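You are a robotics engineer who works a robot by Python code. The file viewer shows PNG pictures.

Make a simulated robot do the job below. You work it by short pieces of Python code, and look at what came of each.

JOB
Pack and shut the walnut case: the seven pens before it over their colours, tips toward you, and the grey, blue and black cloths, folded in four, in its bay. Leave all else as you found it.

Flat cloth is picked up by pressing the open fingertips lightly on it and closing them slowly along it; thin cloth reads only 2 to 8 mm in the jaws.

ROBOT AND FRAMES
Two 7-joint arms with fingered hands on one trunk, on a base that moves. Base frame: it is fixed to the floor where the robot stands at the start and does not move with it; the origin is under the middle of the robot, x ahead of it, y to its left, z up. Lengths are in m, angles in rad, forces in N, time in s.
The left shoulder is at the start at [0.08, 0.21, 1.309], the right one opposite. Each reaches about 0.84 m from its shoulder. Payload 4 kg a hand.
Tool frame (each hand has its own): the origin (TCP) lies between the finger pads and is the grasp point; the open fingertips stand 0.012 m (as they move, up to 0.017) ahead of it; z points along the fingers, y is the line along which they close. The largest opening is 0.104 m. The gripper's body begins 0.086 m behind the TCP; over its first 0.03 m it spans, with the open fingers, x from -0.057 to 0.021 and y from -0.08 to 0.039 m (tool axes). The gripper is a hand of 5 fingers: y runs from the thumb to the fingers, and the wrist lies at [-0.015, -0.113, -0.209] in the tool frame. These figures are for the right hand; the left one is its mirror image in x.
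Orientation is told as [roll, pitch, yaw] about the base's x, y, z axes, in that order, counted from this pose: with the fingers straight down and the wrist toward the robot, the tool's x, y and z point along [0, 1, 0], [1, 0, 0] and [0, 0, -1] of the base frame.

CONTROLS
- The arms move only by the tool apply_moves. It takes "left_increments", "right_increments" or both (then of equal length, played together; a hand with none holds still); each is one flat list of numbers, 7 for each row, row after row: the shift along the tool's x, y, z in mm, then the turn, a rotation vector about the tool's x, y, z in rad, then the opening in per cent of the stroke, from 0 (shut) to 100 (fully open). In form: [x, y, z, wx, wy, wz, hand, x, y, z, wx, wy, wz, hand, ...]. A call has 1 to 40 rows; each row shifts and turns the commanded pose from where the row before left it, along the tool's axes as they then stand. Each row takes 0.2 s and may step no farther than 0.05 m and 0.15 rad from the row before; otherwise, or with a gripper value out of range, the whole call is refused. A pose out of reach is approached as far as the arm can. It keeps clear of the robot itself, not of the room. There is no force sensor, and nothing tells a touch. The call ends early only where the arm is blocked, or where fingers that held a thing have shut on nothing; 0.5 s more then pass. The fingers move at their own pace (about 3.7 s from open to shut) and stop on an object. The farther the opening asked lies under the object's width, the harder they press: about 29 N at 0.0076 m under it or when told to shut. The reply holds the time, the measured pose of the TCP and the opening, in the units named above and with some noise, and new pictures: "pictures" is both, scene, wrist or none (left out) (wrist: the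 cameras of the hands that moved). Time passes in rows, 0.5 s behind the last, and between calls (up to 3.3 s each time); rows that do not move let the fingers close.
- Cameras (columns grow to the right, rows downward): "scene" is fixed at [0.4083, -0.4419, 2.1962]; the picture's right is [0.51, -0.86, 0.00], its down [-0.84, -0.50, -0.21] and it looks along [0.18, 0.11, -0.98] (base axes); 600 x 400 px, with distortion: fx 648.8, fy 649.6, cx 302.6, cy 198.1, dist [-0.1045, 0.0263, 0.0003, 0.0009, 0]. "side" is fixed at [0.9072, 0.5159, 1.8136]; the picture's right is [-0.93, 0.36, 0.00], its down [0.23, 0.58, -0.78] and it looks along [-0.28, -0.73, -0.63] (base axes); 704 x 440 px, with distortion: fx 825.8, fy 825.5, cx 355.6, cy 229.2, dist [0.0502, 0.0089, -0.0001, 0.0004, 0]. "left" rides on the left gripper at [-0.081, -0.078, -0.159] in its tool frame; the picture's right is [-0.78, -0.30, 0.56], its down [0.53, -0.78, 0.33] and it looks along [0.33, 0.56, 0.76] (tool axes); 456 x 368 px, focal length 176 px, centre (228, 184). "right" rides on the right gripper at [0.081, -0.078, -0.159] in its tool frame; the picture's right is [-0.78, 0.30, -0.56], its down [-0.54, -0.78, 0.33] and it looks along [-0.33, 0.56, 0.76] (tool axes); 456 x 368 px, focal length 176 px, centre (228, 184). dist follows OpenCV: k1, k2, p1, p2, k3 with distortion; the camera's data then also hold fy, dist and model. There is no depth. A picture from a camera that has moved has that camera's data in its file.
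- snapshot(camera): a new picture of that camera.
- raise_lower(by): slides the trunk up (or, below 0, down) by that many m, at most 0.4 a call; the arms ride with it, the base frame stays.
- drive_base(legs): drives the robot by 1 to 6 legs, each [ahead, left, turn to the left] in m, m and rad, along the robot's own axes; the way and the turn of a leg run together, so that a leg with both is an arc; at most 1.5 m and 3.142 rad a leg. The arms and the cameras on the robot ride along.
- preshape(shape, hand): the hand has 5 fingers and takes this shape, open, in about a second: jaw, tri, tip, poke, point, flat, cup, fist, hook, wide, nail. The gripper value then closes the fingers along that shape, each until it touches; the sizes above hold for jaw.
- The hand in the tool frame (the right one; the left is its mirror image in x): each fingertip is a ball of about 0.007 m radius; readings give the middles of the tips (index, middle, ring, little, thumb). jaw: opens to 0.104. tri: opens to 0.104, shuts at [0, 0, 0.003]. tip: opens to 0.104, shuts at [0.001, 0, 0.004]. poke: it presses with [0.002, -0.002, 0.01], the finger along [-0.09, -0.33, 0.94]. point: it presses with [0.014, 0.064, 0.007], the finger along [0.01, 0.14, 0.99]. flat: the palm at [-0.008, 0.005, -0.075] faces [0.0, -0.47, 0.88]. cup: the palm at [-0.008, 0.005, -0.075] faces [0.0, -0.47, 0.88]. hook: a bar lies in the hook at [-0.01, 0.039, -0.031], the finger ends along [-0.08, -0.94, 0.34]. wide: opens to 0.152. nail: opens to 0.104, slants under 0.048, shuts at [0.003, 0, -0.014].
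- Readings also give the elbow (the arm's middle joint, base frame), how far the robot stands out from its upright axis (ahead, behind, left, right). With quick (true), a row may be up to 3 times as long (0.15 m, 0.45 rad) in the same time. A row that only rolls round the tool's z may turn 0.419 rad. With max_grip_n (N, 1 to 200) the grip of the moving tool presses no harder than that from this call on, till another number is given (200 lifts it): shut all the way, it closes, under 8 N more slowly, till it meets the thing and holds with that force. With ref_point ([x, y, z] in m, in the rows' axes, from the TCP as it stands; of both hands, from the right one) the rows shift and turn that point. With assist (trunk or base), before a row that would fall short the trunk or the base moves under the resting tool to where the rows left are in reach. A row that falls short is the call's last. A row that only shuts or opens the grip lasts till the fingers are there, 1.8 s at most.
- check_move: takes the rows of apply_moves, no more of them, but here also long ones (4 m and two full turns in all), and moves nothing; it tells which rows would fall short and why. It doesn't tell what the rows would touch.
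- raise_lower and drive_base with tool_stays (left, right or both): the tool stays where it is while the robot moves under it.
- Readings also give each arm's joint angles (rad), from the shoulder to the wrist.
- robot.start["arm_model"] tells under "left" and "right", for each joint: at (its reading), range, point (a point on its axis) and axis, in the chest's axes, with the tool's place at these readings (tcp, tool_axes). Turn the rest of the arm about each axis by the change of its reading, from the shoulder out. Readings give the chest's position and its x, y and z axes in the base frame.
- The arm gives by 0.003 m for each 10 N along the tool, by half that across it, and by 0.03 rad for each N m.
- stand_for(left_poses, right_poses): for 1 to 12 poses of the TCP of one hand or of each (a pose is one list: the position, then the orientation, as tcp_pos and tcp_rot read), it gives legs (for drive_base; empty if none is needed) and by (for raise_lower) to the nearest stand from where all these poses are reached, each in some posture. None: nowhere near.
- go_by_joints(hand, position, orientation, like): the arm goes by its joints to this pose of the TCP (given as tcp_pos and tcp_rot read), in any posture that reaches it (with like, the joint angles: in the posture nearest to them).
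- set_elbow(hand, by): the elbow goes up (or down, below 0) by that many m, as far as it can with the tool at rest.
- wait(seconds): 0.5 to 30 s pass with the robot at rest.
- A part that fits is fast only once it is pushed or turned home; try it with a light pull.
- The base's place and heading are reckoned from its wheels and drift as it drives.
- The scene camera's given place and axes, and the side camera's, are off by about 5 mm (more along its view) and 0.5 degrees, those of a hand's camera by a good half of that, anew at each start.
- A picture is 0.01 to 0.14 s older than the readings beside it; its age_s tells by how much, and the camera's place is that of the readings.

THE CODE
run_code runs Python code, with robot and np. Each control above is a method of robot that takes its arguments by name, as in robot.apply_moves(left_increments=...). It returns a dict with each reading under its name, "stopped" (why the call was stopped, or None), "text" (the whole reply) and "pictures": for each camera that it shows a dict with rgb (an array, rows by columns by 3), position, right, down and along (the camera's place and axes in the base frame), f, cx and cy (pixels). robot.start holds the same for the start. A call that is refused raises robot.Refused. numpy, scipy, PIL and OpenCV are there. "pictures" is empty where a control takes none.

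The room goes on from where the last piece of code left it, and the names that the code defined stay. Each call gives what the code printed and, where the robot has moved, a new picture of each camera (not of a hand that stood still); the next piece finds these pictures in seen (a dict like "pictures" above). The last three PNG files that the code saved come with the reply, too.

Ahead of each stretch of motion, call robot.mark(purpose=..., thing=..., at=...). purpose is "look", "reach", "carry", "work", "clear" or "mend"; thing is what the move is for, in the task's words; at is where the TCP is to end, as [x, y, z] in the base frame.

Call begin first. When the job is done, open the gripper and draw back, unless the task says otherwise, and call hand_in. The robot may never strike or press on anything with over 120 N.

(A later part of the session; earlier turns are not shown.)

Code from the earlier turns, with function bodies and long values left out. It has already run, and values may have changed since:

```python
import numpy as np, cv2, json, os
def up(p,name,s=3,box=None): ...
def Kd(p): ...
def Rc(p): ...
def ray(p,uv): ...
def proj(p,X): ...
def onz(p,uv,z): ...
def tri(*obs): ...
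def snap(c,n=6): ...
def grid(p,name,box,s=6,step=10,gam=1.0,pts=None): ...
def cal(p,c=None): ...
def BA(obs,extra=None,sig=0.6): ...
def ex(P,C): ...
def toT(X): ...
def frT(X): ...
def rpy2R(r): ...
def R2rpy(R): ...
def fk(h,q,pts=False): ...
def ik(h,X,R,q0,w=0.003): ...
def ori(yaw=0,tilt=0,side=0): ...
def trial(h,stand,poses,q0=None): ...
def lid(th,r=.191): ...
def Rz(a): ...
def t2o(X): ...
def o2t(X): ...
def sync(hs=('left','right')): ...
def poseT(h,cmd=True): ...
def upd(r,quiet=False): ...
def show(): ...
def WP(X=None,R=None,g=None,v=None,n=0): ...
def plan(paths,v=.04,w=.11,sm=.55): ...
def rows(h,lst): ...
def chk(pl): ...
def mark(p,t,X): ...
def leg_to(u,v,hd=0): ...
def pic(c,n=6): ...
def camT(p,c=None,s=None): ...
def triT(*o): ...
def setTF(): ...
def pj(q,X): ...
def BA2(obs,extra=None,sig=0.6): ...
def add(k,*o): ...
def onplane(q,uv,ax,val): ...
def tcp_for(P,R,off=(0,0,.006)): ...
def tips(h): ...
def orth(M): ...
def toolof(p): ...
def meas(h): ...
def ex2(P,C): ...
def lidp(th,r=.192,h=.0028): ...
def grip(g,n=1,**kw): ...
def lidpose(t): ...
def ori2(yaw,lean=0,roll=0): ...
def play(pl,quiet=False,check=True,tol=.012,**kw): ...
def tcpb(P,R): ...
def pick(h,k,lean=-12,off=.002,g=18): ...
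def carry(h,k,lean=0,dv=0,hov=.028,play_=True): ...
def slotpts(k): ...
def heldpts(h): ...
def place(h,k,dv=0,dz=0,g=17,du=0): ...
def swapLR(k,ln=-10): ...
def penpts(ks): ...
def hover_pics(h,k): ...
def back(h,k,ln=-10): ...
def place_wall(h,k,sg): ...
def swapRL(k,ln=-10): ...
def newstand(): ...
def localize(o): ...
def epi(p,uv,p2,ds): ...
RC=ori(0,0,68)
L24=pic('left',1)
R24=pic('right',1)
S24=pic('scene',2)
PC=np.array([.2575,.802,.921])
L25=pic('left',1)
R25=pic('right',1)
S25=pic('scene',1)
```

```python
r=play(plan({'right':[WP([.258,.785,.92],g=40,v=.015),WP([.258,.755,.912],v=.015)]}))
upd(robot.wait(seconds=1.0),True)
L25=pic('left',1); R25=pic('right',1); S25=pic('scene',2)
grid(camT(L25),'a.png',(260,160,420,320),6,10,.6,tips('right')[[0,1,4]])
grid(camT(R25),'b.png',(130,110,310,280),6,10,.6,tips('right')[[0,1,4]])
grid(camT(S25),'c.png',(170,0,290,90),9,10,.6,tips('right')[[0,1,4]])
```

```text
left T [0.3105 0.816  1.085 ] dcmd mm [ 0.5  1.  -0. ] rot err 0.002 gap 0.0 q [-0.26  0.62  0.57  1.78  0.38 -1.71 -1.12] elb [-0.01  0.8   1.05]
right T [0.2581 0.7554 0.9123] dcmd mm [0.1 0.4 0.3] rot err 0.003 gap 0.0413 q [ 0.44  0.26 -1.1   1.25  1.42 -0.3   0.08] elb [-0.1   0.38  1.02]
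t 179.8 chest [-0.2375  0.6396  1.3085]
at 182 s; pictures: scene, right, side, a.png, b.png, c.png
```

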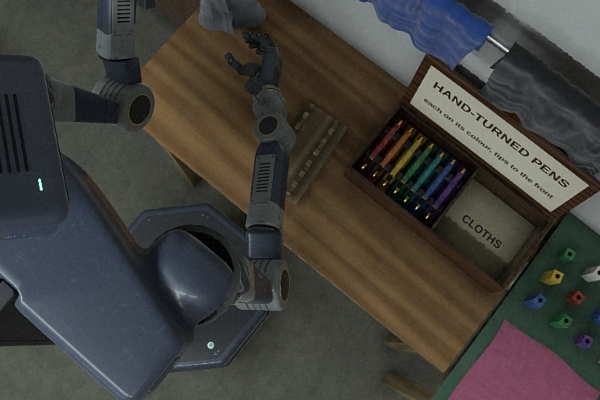

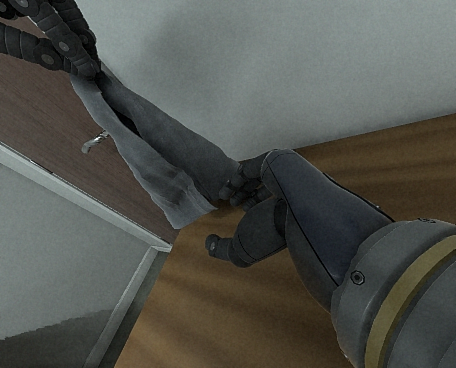

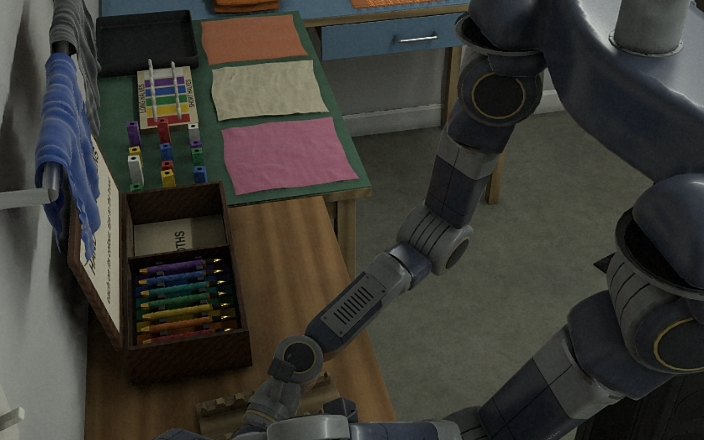

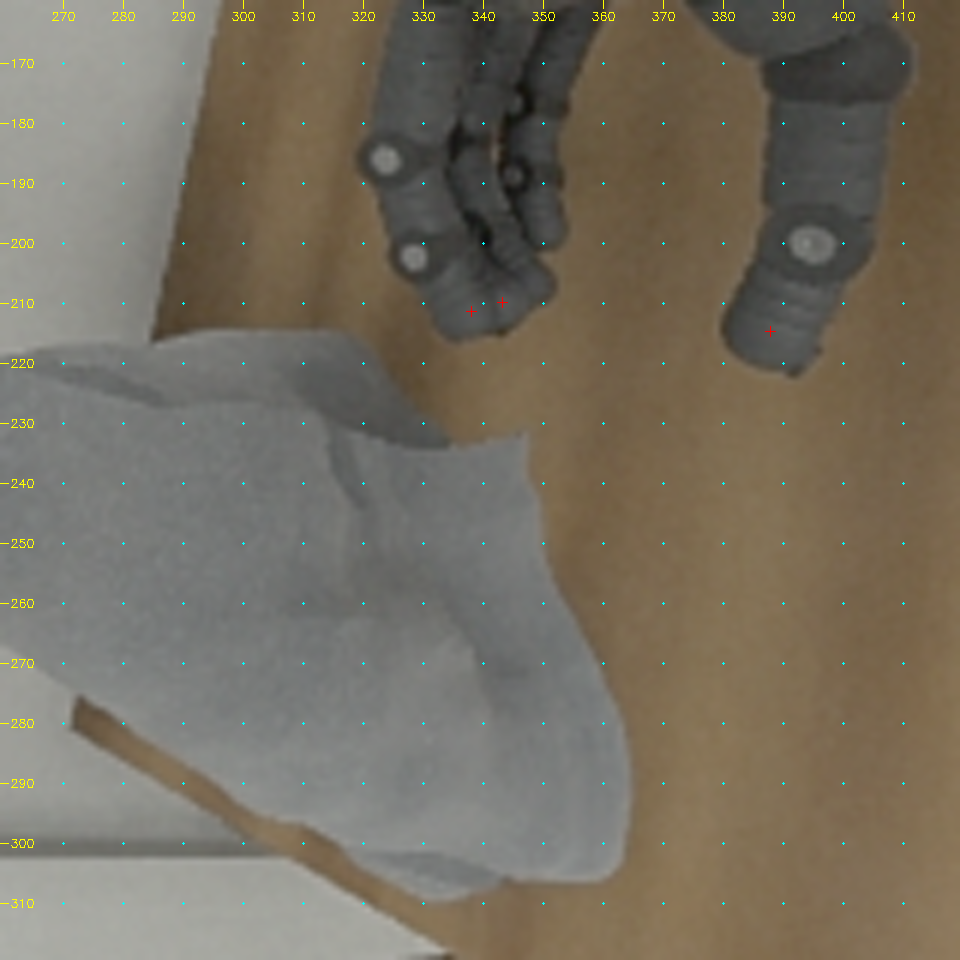

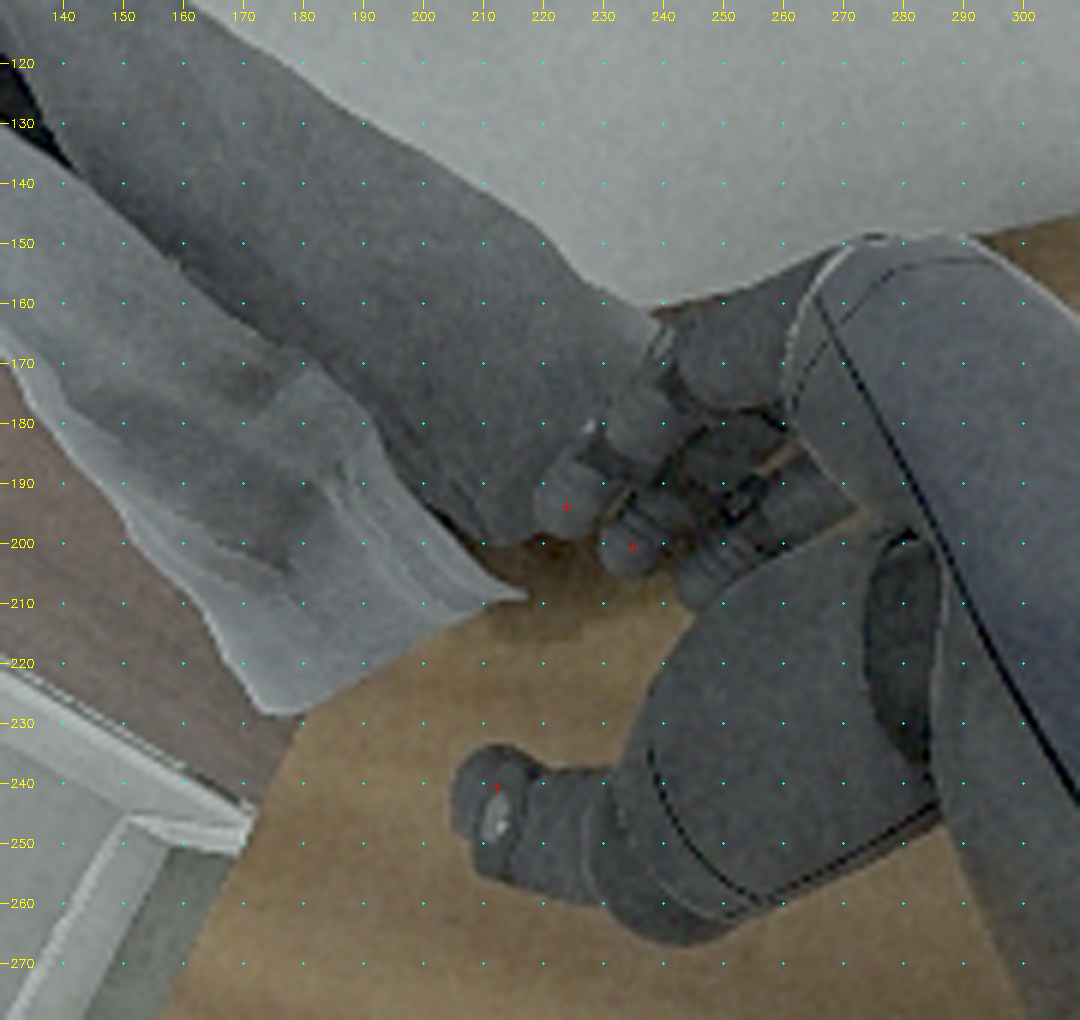

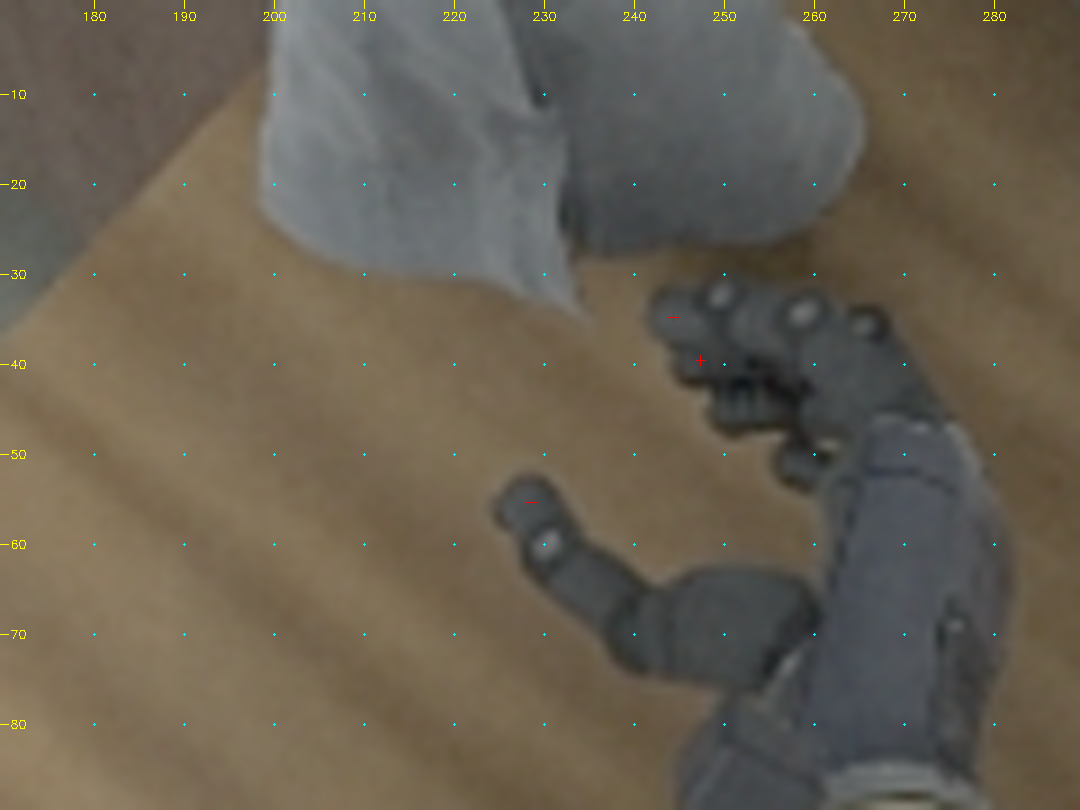

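```python
print('C',triT((L25,(347.3,231)),(R25,(217.5,208.7)),(S25,(234.7,35))))
print('Cup',triT((L25,(335,233.7)),(R25,(205,199)),(S25,(232,26))))
print('Cleft',triT((L25,(350,248)),(R25,(203,213.5)),(S25,(224,31.5))))
print('botleft',triT((L25,(364,298)),(R25,(175,228.5)),(S25,(201,25))))
print('lobe'); epi(R25,(213,200.5),[S25,L25],np.arange(.22,.34,.02))
print(tips('right'))
```

```text
C (array([0.2798, 0.7854, 0.8935]), [array([-0.1,  0.1]), array([-0.4,  0.3]), array([0.3, 0. ])])
Cup (array([0.2859, 0.7957, 0.9122]), [array([1.1, 1. ]), array([-0.2, -1.4]), array([0.4, 0.4])])
Cleft (array([0.2729, 0.809 , 0.893 ]), [array([0.6, 0.3]), array([-0.6,  0.5]), array([ 0.7, -0.3])])
botleft (array([0.2546, 0.8662, 0.8819]), [array([ 0.4, -0.9]), array([ 0.5, -0.1]), array([-0.7, -0.5])])
lobe
[0.28  0.779 0.912] [[236.6, 32.7], [341.8, 224.2]]
[0.289 0.792 0.9  ] [[235.3, 28.8], [337.8, 233.4]]
[0.299 0.805 0.888] [[234.0, 24.9], [334.1, 241.9]]
[0.308 0.818 0.876] [[232.7, 21.1], [330.7, 249.7]]
[0.317 0.831 0.864] [[231.5, 17.5], [327.6, 256.9]]
[0.326 0.844 0.851] [[230.3, 13.9], [324.7, 263.6]]
[0.335 0.857 0.839] [[229.2, 10.3], [322.0, 269.9]]
[[0.2858 0.7615 0.9161]
 [0.2862 0.755  0.9005]
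 [0.2861 0.7462 0.8867]
 [0.2885 0.728  0.8768]
 [0.2301 0.7585 0.911 ]]
at 182 s; pictures: none, as the robot has not moved
```

```python
off=tips('right')[0]-poseT('right',False)[0]
path=[(.293,.772,.894),(.2915,.797,.893),(.278,.814,.898),(.264,.826,.911)]
r=play(plan({'right':[WP(np.array(p)-off,v=.009) for p in path]}))
L25=pic('left',1); R25=pic('right',1); S25=pic('scene',1)
grid(camT(L25),'a.png',(260,160,420,320),5,10,.6,tips('right')[[0,1,4]])
grid(camT(R25),'b.png',(130,110,310,280),5,10,.6,tips('right')[[0,1,4]])
grid(camT(S25),'c.png',(170,0,290,90),8,10,.6,tips('right')[[0,1,4]])
```

```text
left T [0.3108 0.8162 1.0849] dcmd mm [ 0.8  1.2 -0.1] rot err 0.002 gap 0.0 q [-0.26  0.62  0.57  1.78  0.38 -1.71 -1.11] elb [-0.01  0.8   1.05]
right T [0.236  0.82   0.9079] dcmd mm [-0.3  0.1  0.7] rot err 0.002 gap 0.0413 q [ 0.11  0.29 -0.97  1.19  1.03 -0.13  0.52] elb [-0.09  0.41  1.02]
t 184.5 chest [-0.2373  0.6398  1.308 ]
at 185 s; pictures: scene, right, side, a.png, b.png, c.png
```

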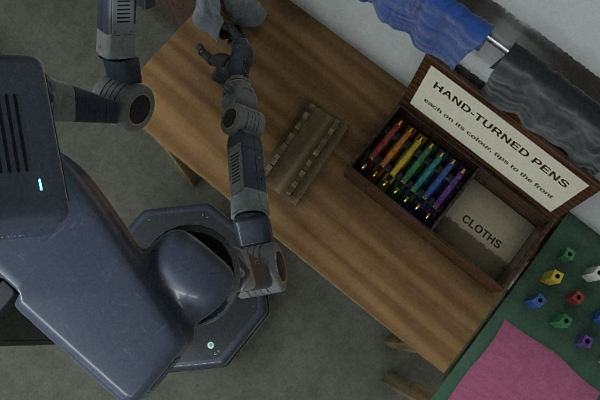

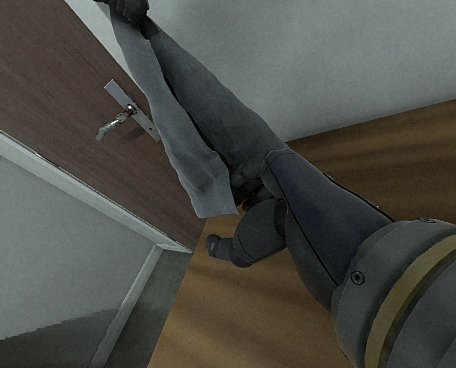

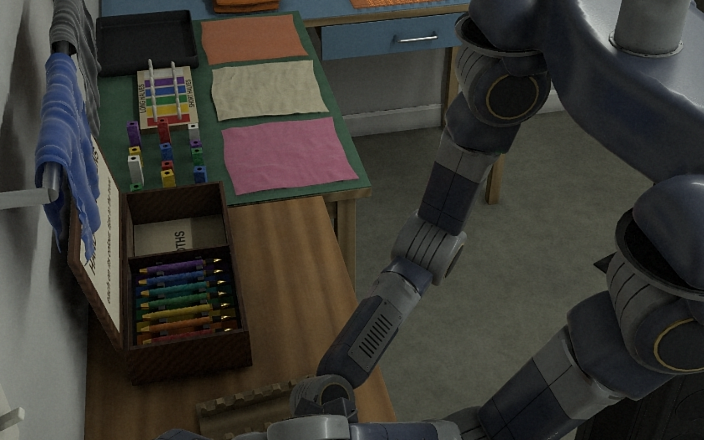

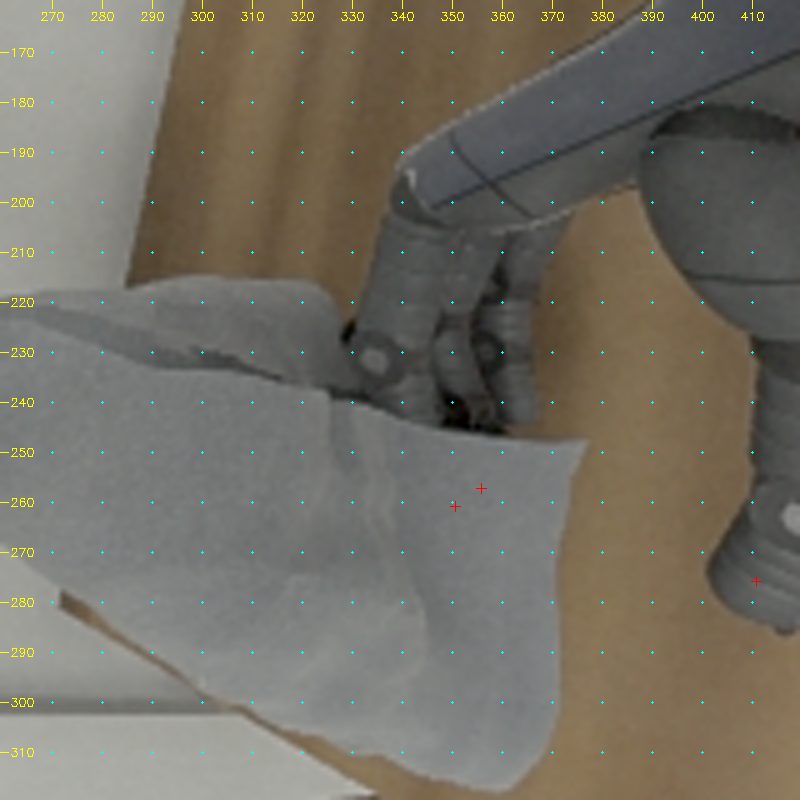

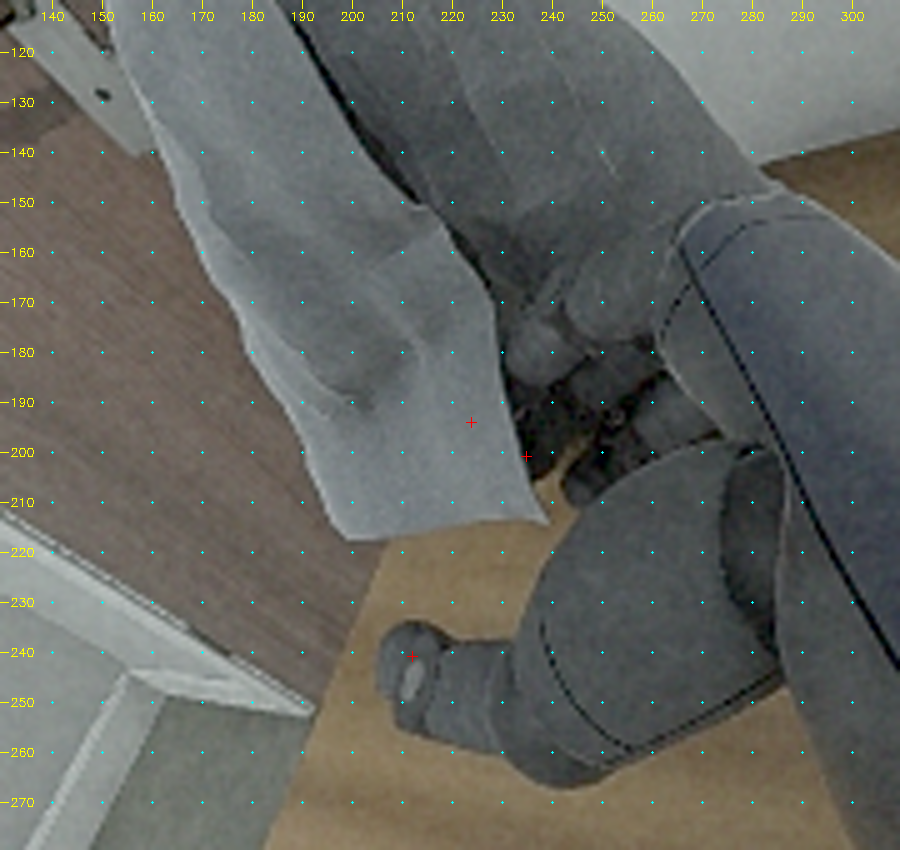

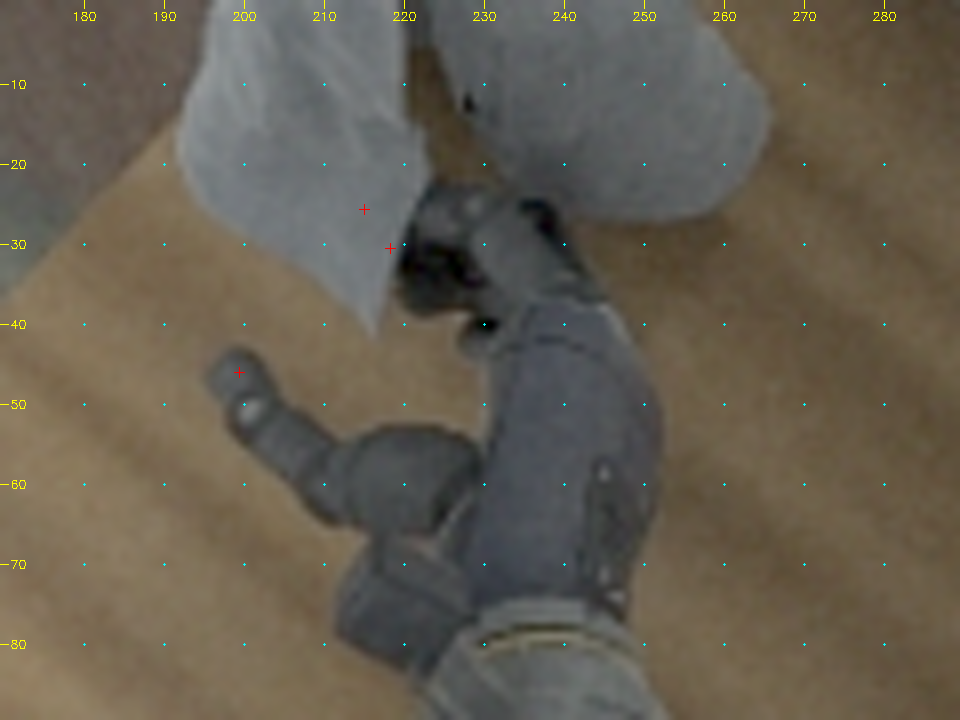

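```python
X,R=poseT('right'); d=np.array([.017,.006,.008])
r=play({'right':[(X+d*t,R,0) for t in np.linspace(1/7,1,7)]+[(X+d,R,0)]},max_grip_n=200,check=False); print(r['right_fingertips'])
L25=pic('left',1); R25=pic('right',1)
grid(camT(L25),'a.png',(260,160,420,320),5,10,.6,tips('right')[[0,1,4]])
grid(camT(R25),'b.png',(130,110,310,280),5,10,.6,tips('right')[[0,1,4]])
```

```text
left T [0.3106 0.8164 1.0849] dcmd mm [ 0.6  1.4 -0.1] rot err 0.002 gap 0.0 q [-0.26  0.62  0.57  1.78  0.38 -1.71 -1.11] elb [-0.01  0.8   1.05]
right T [0.2528 0.8264 0.9155] dcmd mm [-0.5  0.5  0.3] rot err 0.003 gap 0.0 q [ 0.04  0.34 -0.91  1.15  1.01 -0.14  0.57] elb [-0.07  0.41  1.02]
t 188.6 chest [-0.2373  0.6399  1.308 ]
[[0.0059, 0.003, 0.0044], [-0.0108, 0.0014, 0.005], [-0.0275, -0.0008, 0.0003], [-0.042, 0.0012, -0.0118], [-0.0014, -0.0083, 0.0044]]
at 189 s; pictures: scene, right, side, a.png, b.png
```

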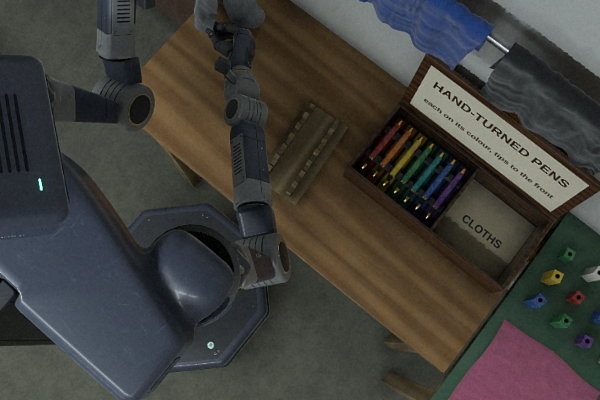

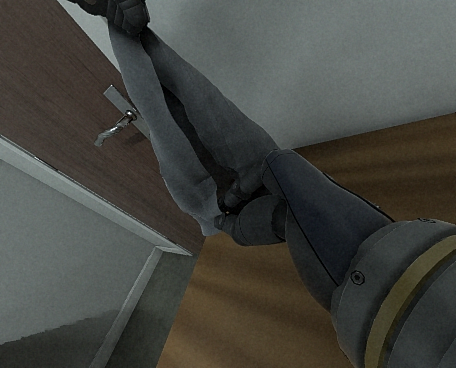

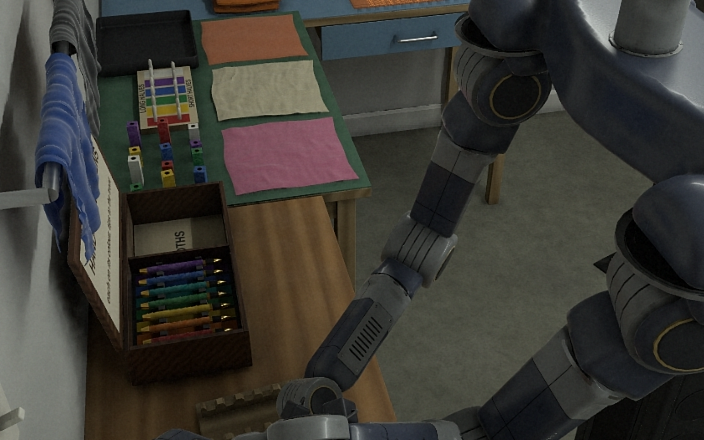

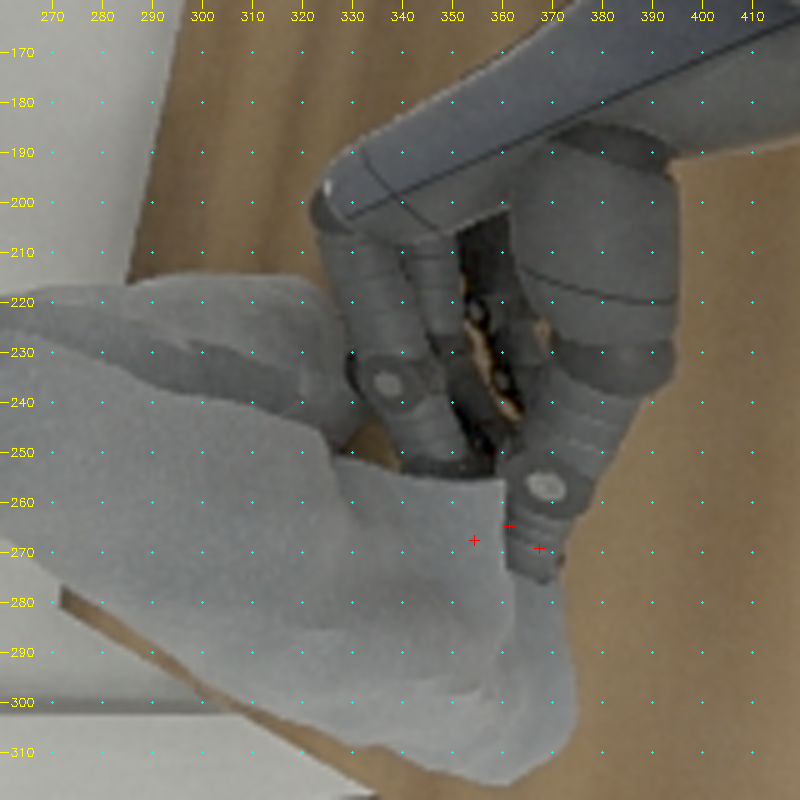

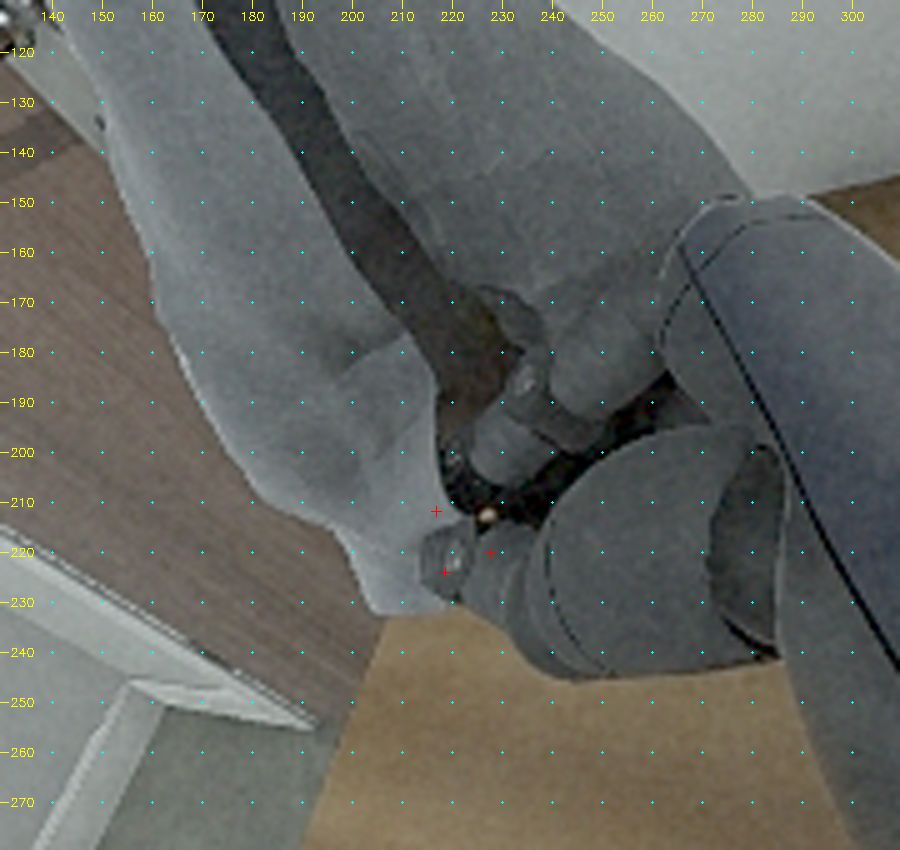

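```python
Lw=[];Rw=[]
for t,a,rr in((.25,25,.176),(.5,48,.176),(.75,70,.177),(1,90,.178)):
    Lp=np.array([.31,.815,1.085])+t*np.array([-.01,.03,0]); du=-.058*(1-t); rad=np.sqrt(rr**2-du**2)
    Lw.append(WP(Lp,ori(-50,20))); Rw.append(WP(Lp+[du,-rad*np.sin(np.radians(a)),-rad*np.cos(np.radians(a))],ori(0,15*t,68-53*t)))
mark('work','grey cloth',Rw[-1]['X'])
r=play(plan({'left':Lw,'right':Rw},v=.025))
L26=pic('left',1); R26=pic('right',1); S26=pic('scene',1)
up(L26,'a.png',2.5); up(R26,'b.png',2.5)
```

```text
left T [0.3005 0.846  1.0847] dcmd mm [ 0.5  1.  -0.3] rot err 0.002 gap 0.0 q [-0.19  0.61  0.59  1.79  0.42 -1.77 -1.17] elb [-0.01  0.81  1.05]
right T [0.2996 0.6687 1.0866] dcmd mm [-0.4  1.7  1.6] rot err 0.005 gap 0.0 q [-0.05  0.61 -0.65  1.78 -0.1  -1.45  0.87] elb [-0.    0.43  1.05]
t 192.6 chest [-0.237   0.64    1.3085]
at 193 s; pictures: scene, right, left, side, a.png, b.png
```

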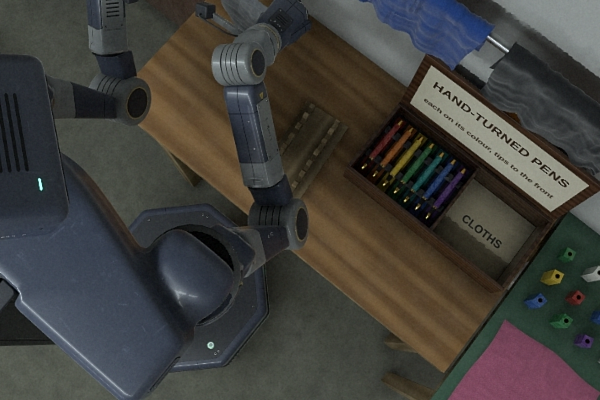

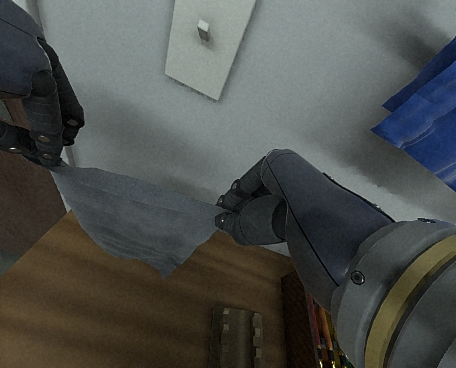

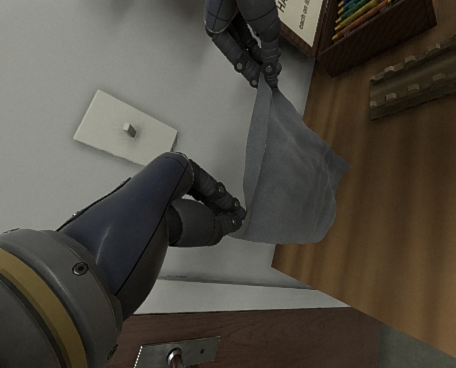

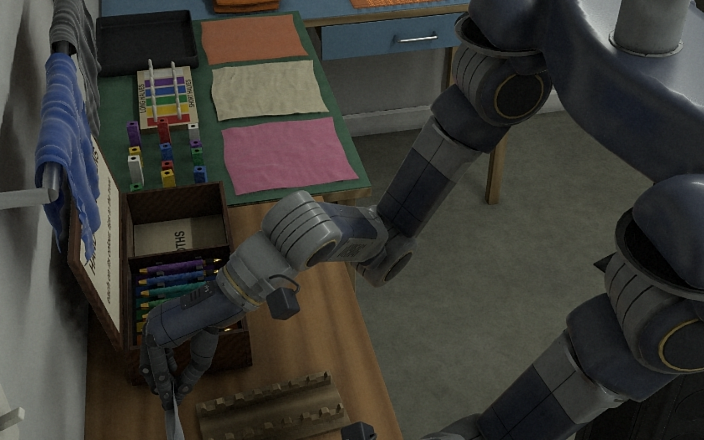

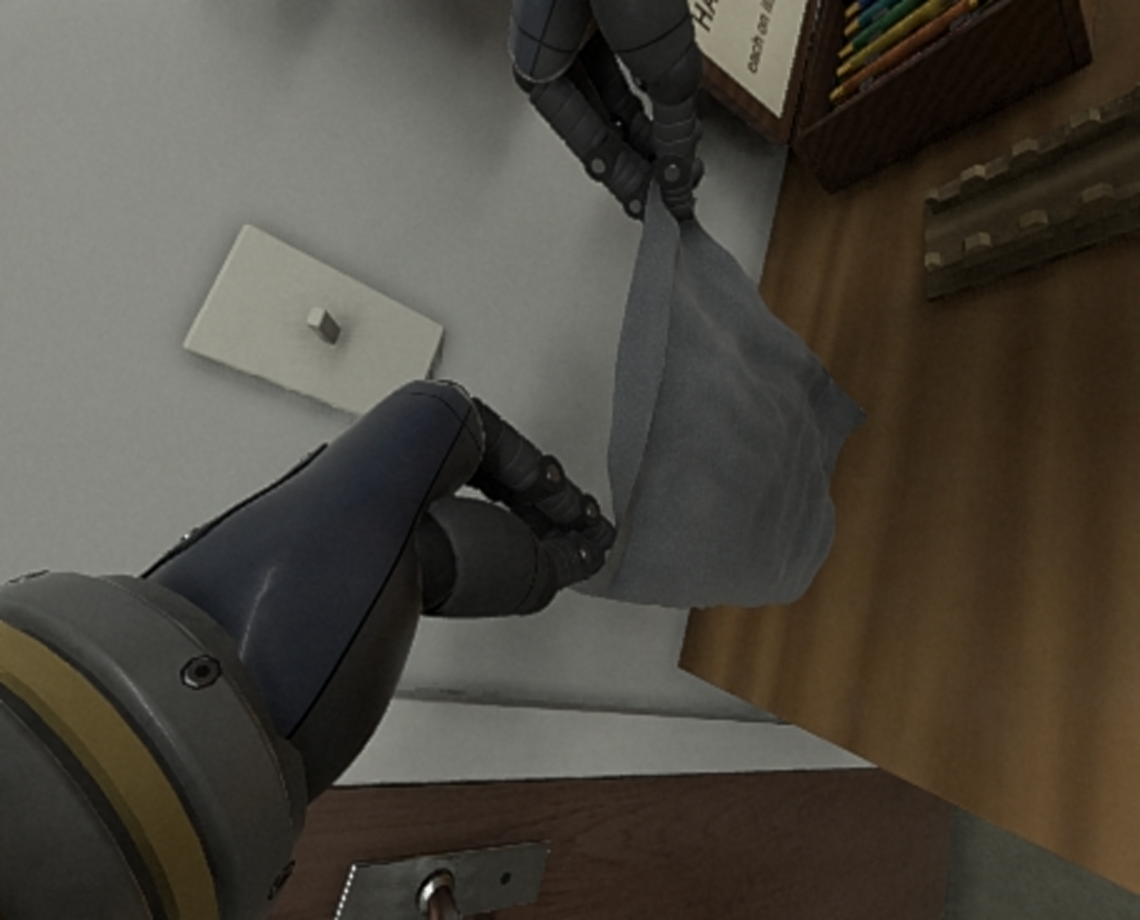

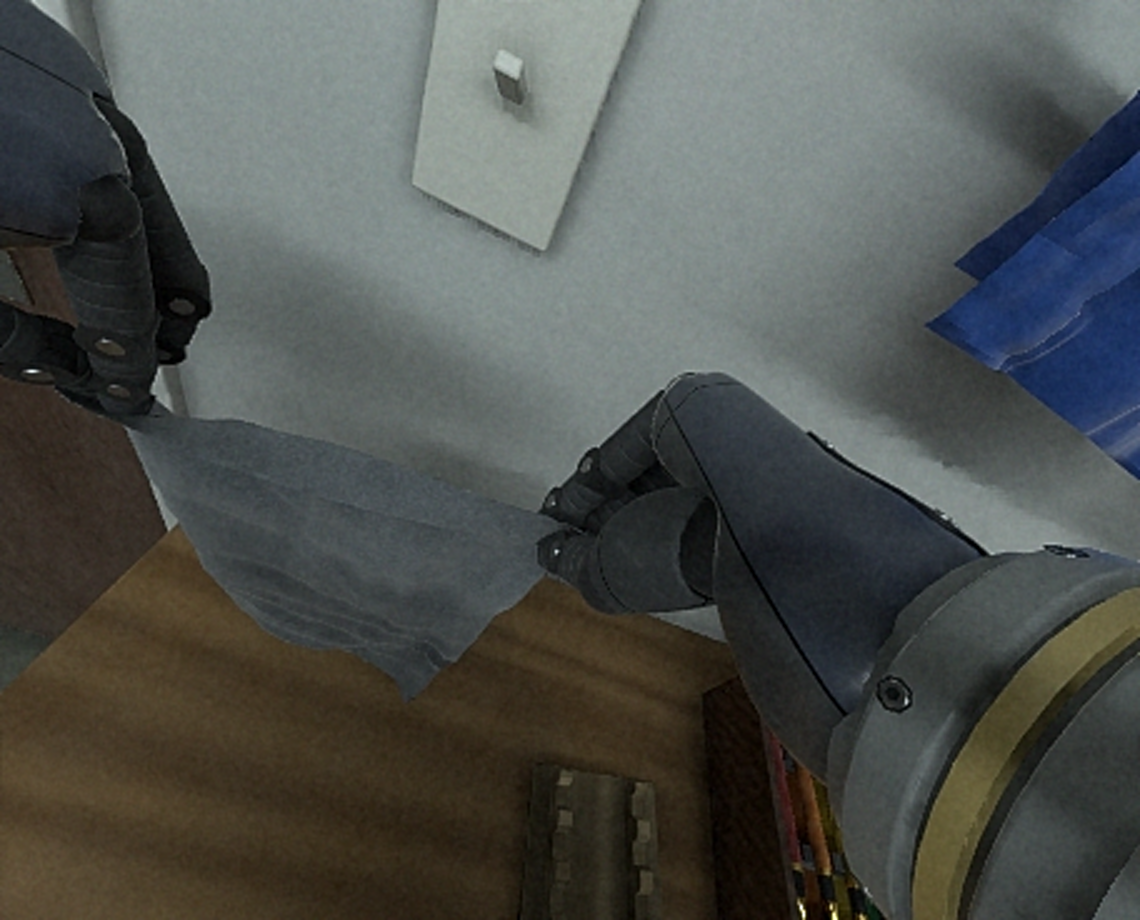

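```python
L26=pic('left',1); R26=pic('right',1); S26=pic('scene',1)
grid(camT(L26),'a.png',(210,50,380,270),5,10,.6)
grid(camT(R26),'b.png',(20,140,240,300),6,10,.6)
grid(camT(S26),'c.png',(170,0,320,90),8,10,.6)
```

```text
at 197 s; pictures: a.png, b.png, c.png
```

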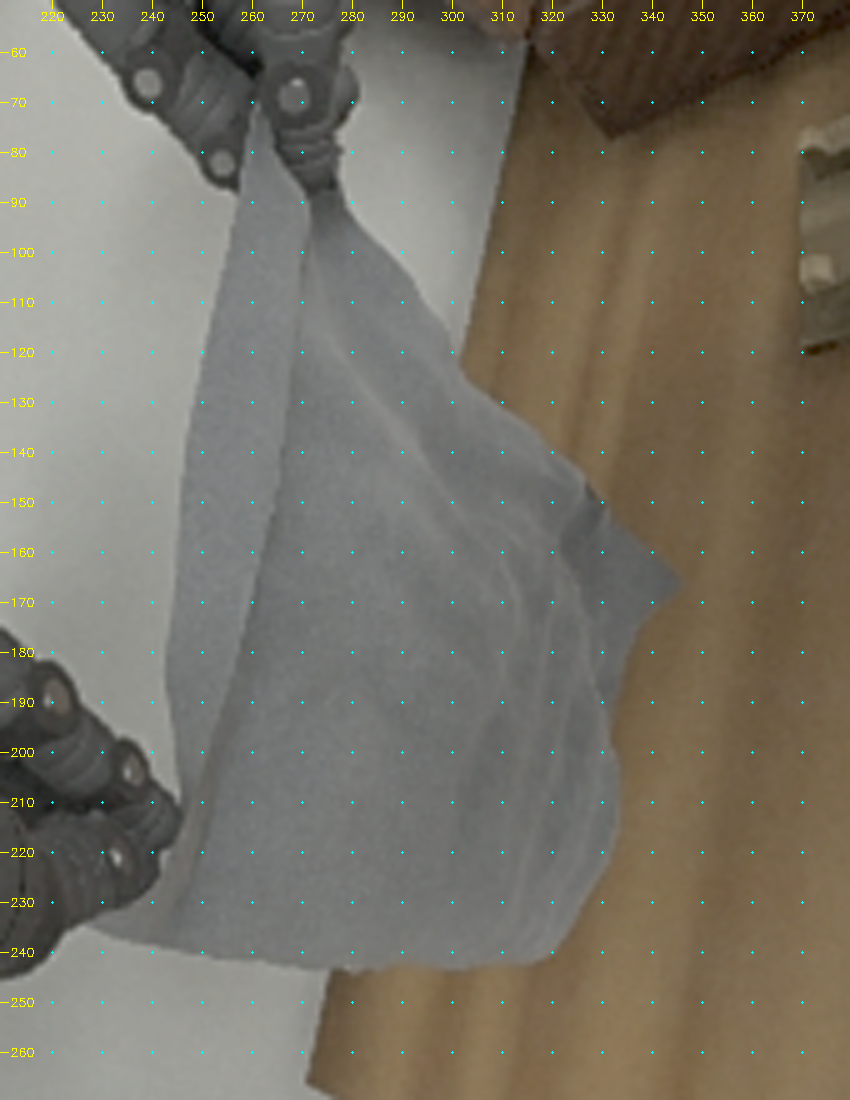

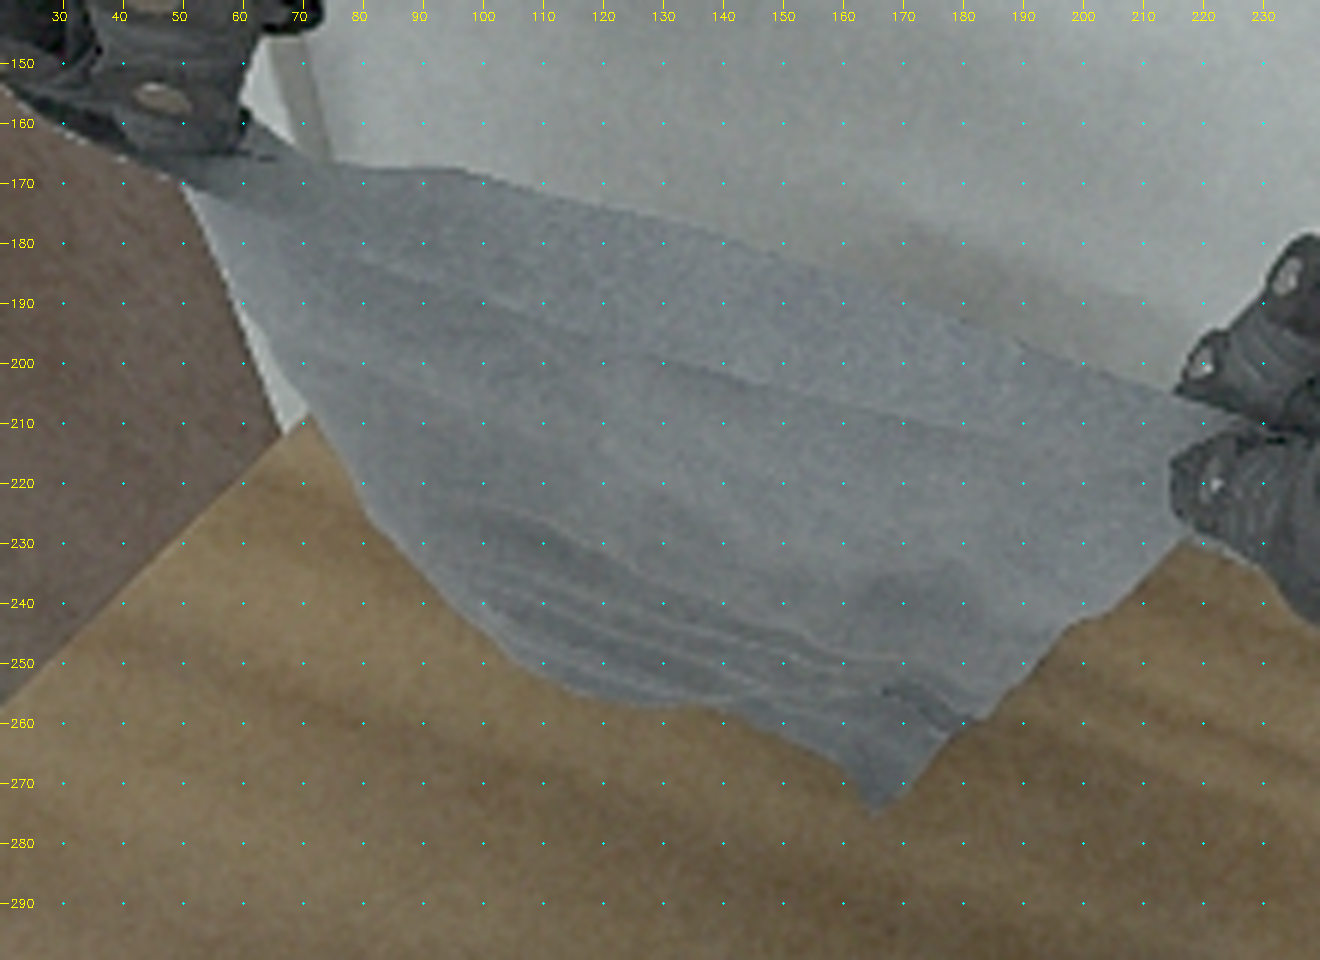

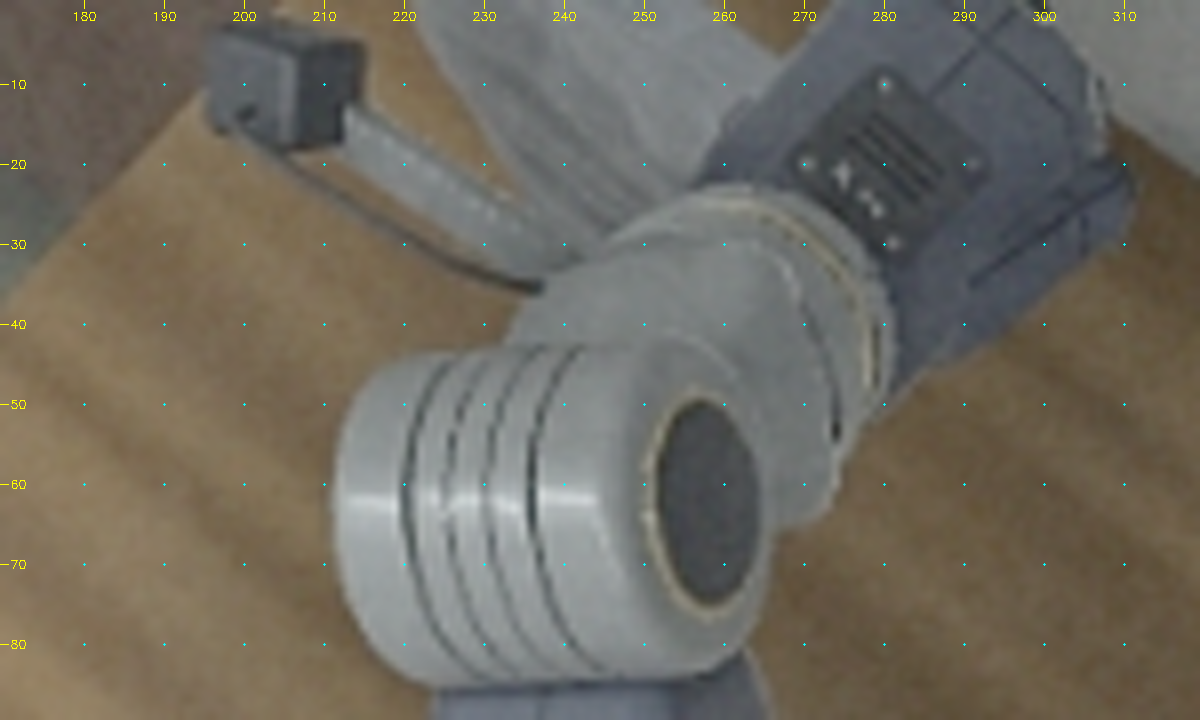

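```python
print('D',triT((L26,(346,165.7)),(R26,(165.5,275))))
print('kink',triT((L26,(327,147)),(R26,(184,259))))
print('bl'); epi(L26,(332,218),[R26,S26],np.arange(.3,.46,.02))
print('bl2'); epi(L26,(319,241),[R26,S26],np.arange(.26,.42,.02))
print('mid'); epi(L26,(332,195),[R26,S26],np.arange(.32,.46,.02))
print('Ctip',triT((L26,(261.5,69)),(R26,(230,211))))
```

```text
D (array([0.2939, 0.6938, 0.8708]), [array([ 0.7, -0.2]), array([ 0. , -0.7])])
kink (array([0.3111, 0.6748, 0.9158]), [array([-0.7,  0.2]), array([-0. ,  0.7])])
bl
[0.276 0.805 0.93 ] [[92.9, 252.4], [225.4, 23.4]]
[0.285 0.801 0.913] [[100.3, 252.0], [230.1, 25.2]]
[0.294 0.798 0.895] [[106.7, 251.7], [234.6, 26.9]]
[0.302 0.795 0.877] [[112.3, 251.4], [239.0, 28.5]]
[0.311 0.792 0.86 ] [[117.4, 251.2], [243.4, 30.2]]
[0.32  0.789 0.842] [[121.8, 250.9], [247.6, 31.8]]
[0.329 0.785 0.824] [[125.8, 250.7], [251.7, 33.3]]
[0.338 0.782 0.806] [[129.5, 250.6], [255.7, 34.9]]
[0.346 0.779 0.789] [[132.8, 250.4], [259.6, 36.3]]
bl2
[0.269 0.842 0.967] [[53.5, 236.7], [207.5, 7.1]]
[0.278 0.842 0.95 ] [[63.7, 236.4], [211.9, 8.2]]
[0.288 0.841 0.932] [[72.3, 236.1], [216.1, 9.2]]
[0.298 0.84  0.915] [[79.8, 235.8], [220.3, 10.2]]
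[0.307 0.839 0.897] [[86.3, 235.6], [224.3, 11.2]]
[0.317 0.839 0.88 ] [[92.1, 235.4], [228.2, 12.1]]
[0.326 0.838 0.862] [[97.1, 235.2], [232.1, 13.1]]
[0.336 0.837 0.845] [[101.7, 235.0], [235.8, 14.0]]
mid
[0.286 0.767 0.921] [[123.1, 256.4], [242.1, 32.3]]
[0.294 0.762 0.904] [[129.4, 256.0], [247.3, 34.4]]
[0.303 0.756 0.887] [[134.9, 255.7], [252.4, 36.4]]
[0.312 0.751 0.87 ] [[139.8, 255.4], [257.3, 38.4]]
[0.321 0.746 0.853] [[144.2, 255.2], [262.2, 40.4]]
[0.33  0.74  0.836] [[148.1, 255.0], [266.9, 42.3]]
[0.339 0.735 0.819] [[151.6, 254.8], [271.5, 44.1]]
[0.347 0.73  0.801] [[154.8, 254.6], [276.0, 46.0]]
Ctip (array([0.2961, 0.6662, 1.1032]), [array([-0.,  0.]), array([0. , 0.1])])
at 197 s; pictures: none, as the robot has not moved
```

```python
prof=[(.335,1.05,15),(.30,1.005,10),(.20,.93,3),(.13,.885,-3),(.10,.875,-5)]
pl=plan({'left':[WP([u,.846,z],ori(-50,t+5)) for u,z,t in prof],'right':[WP([u,.666,z],ori(0,t,12)) for u,z,t in prof]},v=.022)
mark('work','grey cloth',[.1,.666,.875])
r=play(pl)
L27=pic('left',2); R27=pic('right',2); S27=pic('scene',3)
up(L27,'a.png',2.5); up(R27,'b.png',2.5); grid(camT(S27),'c.png',(110,0,330,170),6,10,.6)
```

```text
left T [0.1005 0.8469 0.876 ] dcmd mm [0.5 0.9 1. ] rot err 0.006 gap 0.0 q [-0.3  -0.24  0.61  1.91  0.72 -1.44 -1.14] elb [-0.25  0.86  1.02]
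right T [0.0997 0.6672 0.8757] dcmd mm [-0.3  1.2  0.7] rot err 0.004 gap 0.0 q [-0.01 -0.15 -0.72  1.86 -0.34 -1.2   0.81] elb [-0.22  0.42  1.01]
t 201.6 chest [-0.2389  0.64    1.3086]
at 203 s; pictures: scene, right, left, side, a.png, b.png, c.png
```

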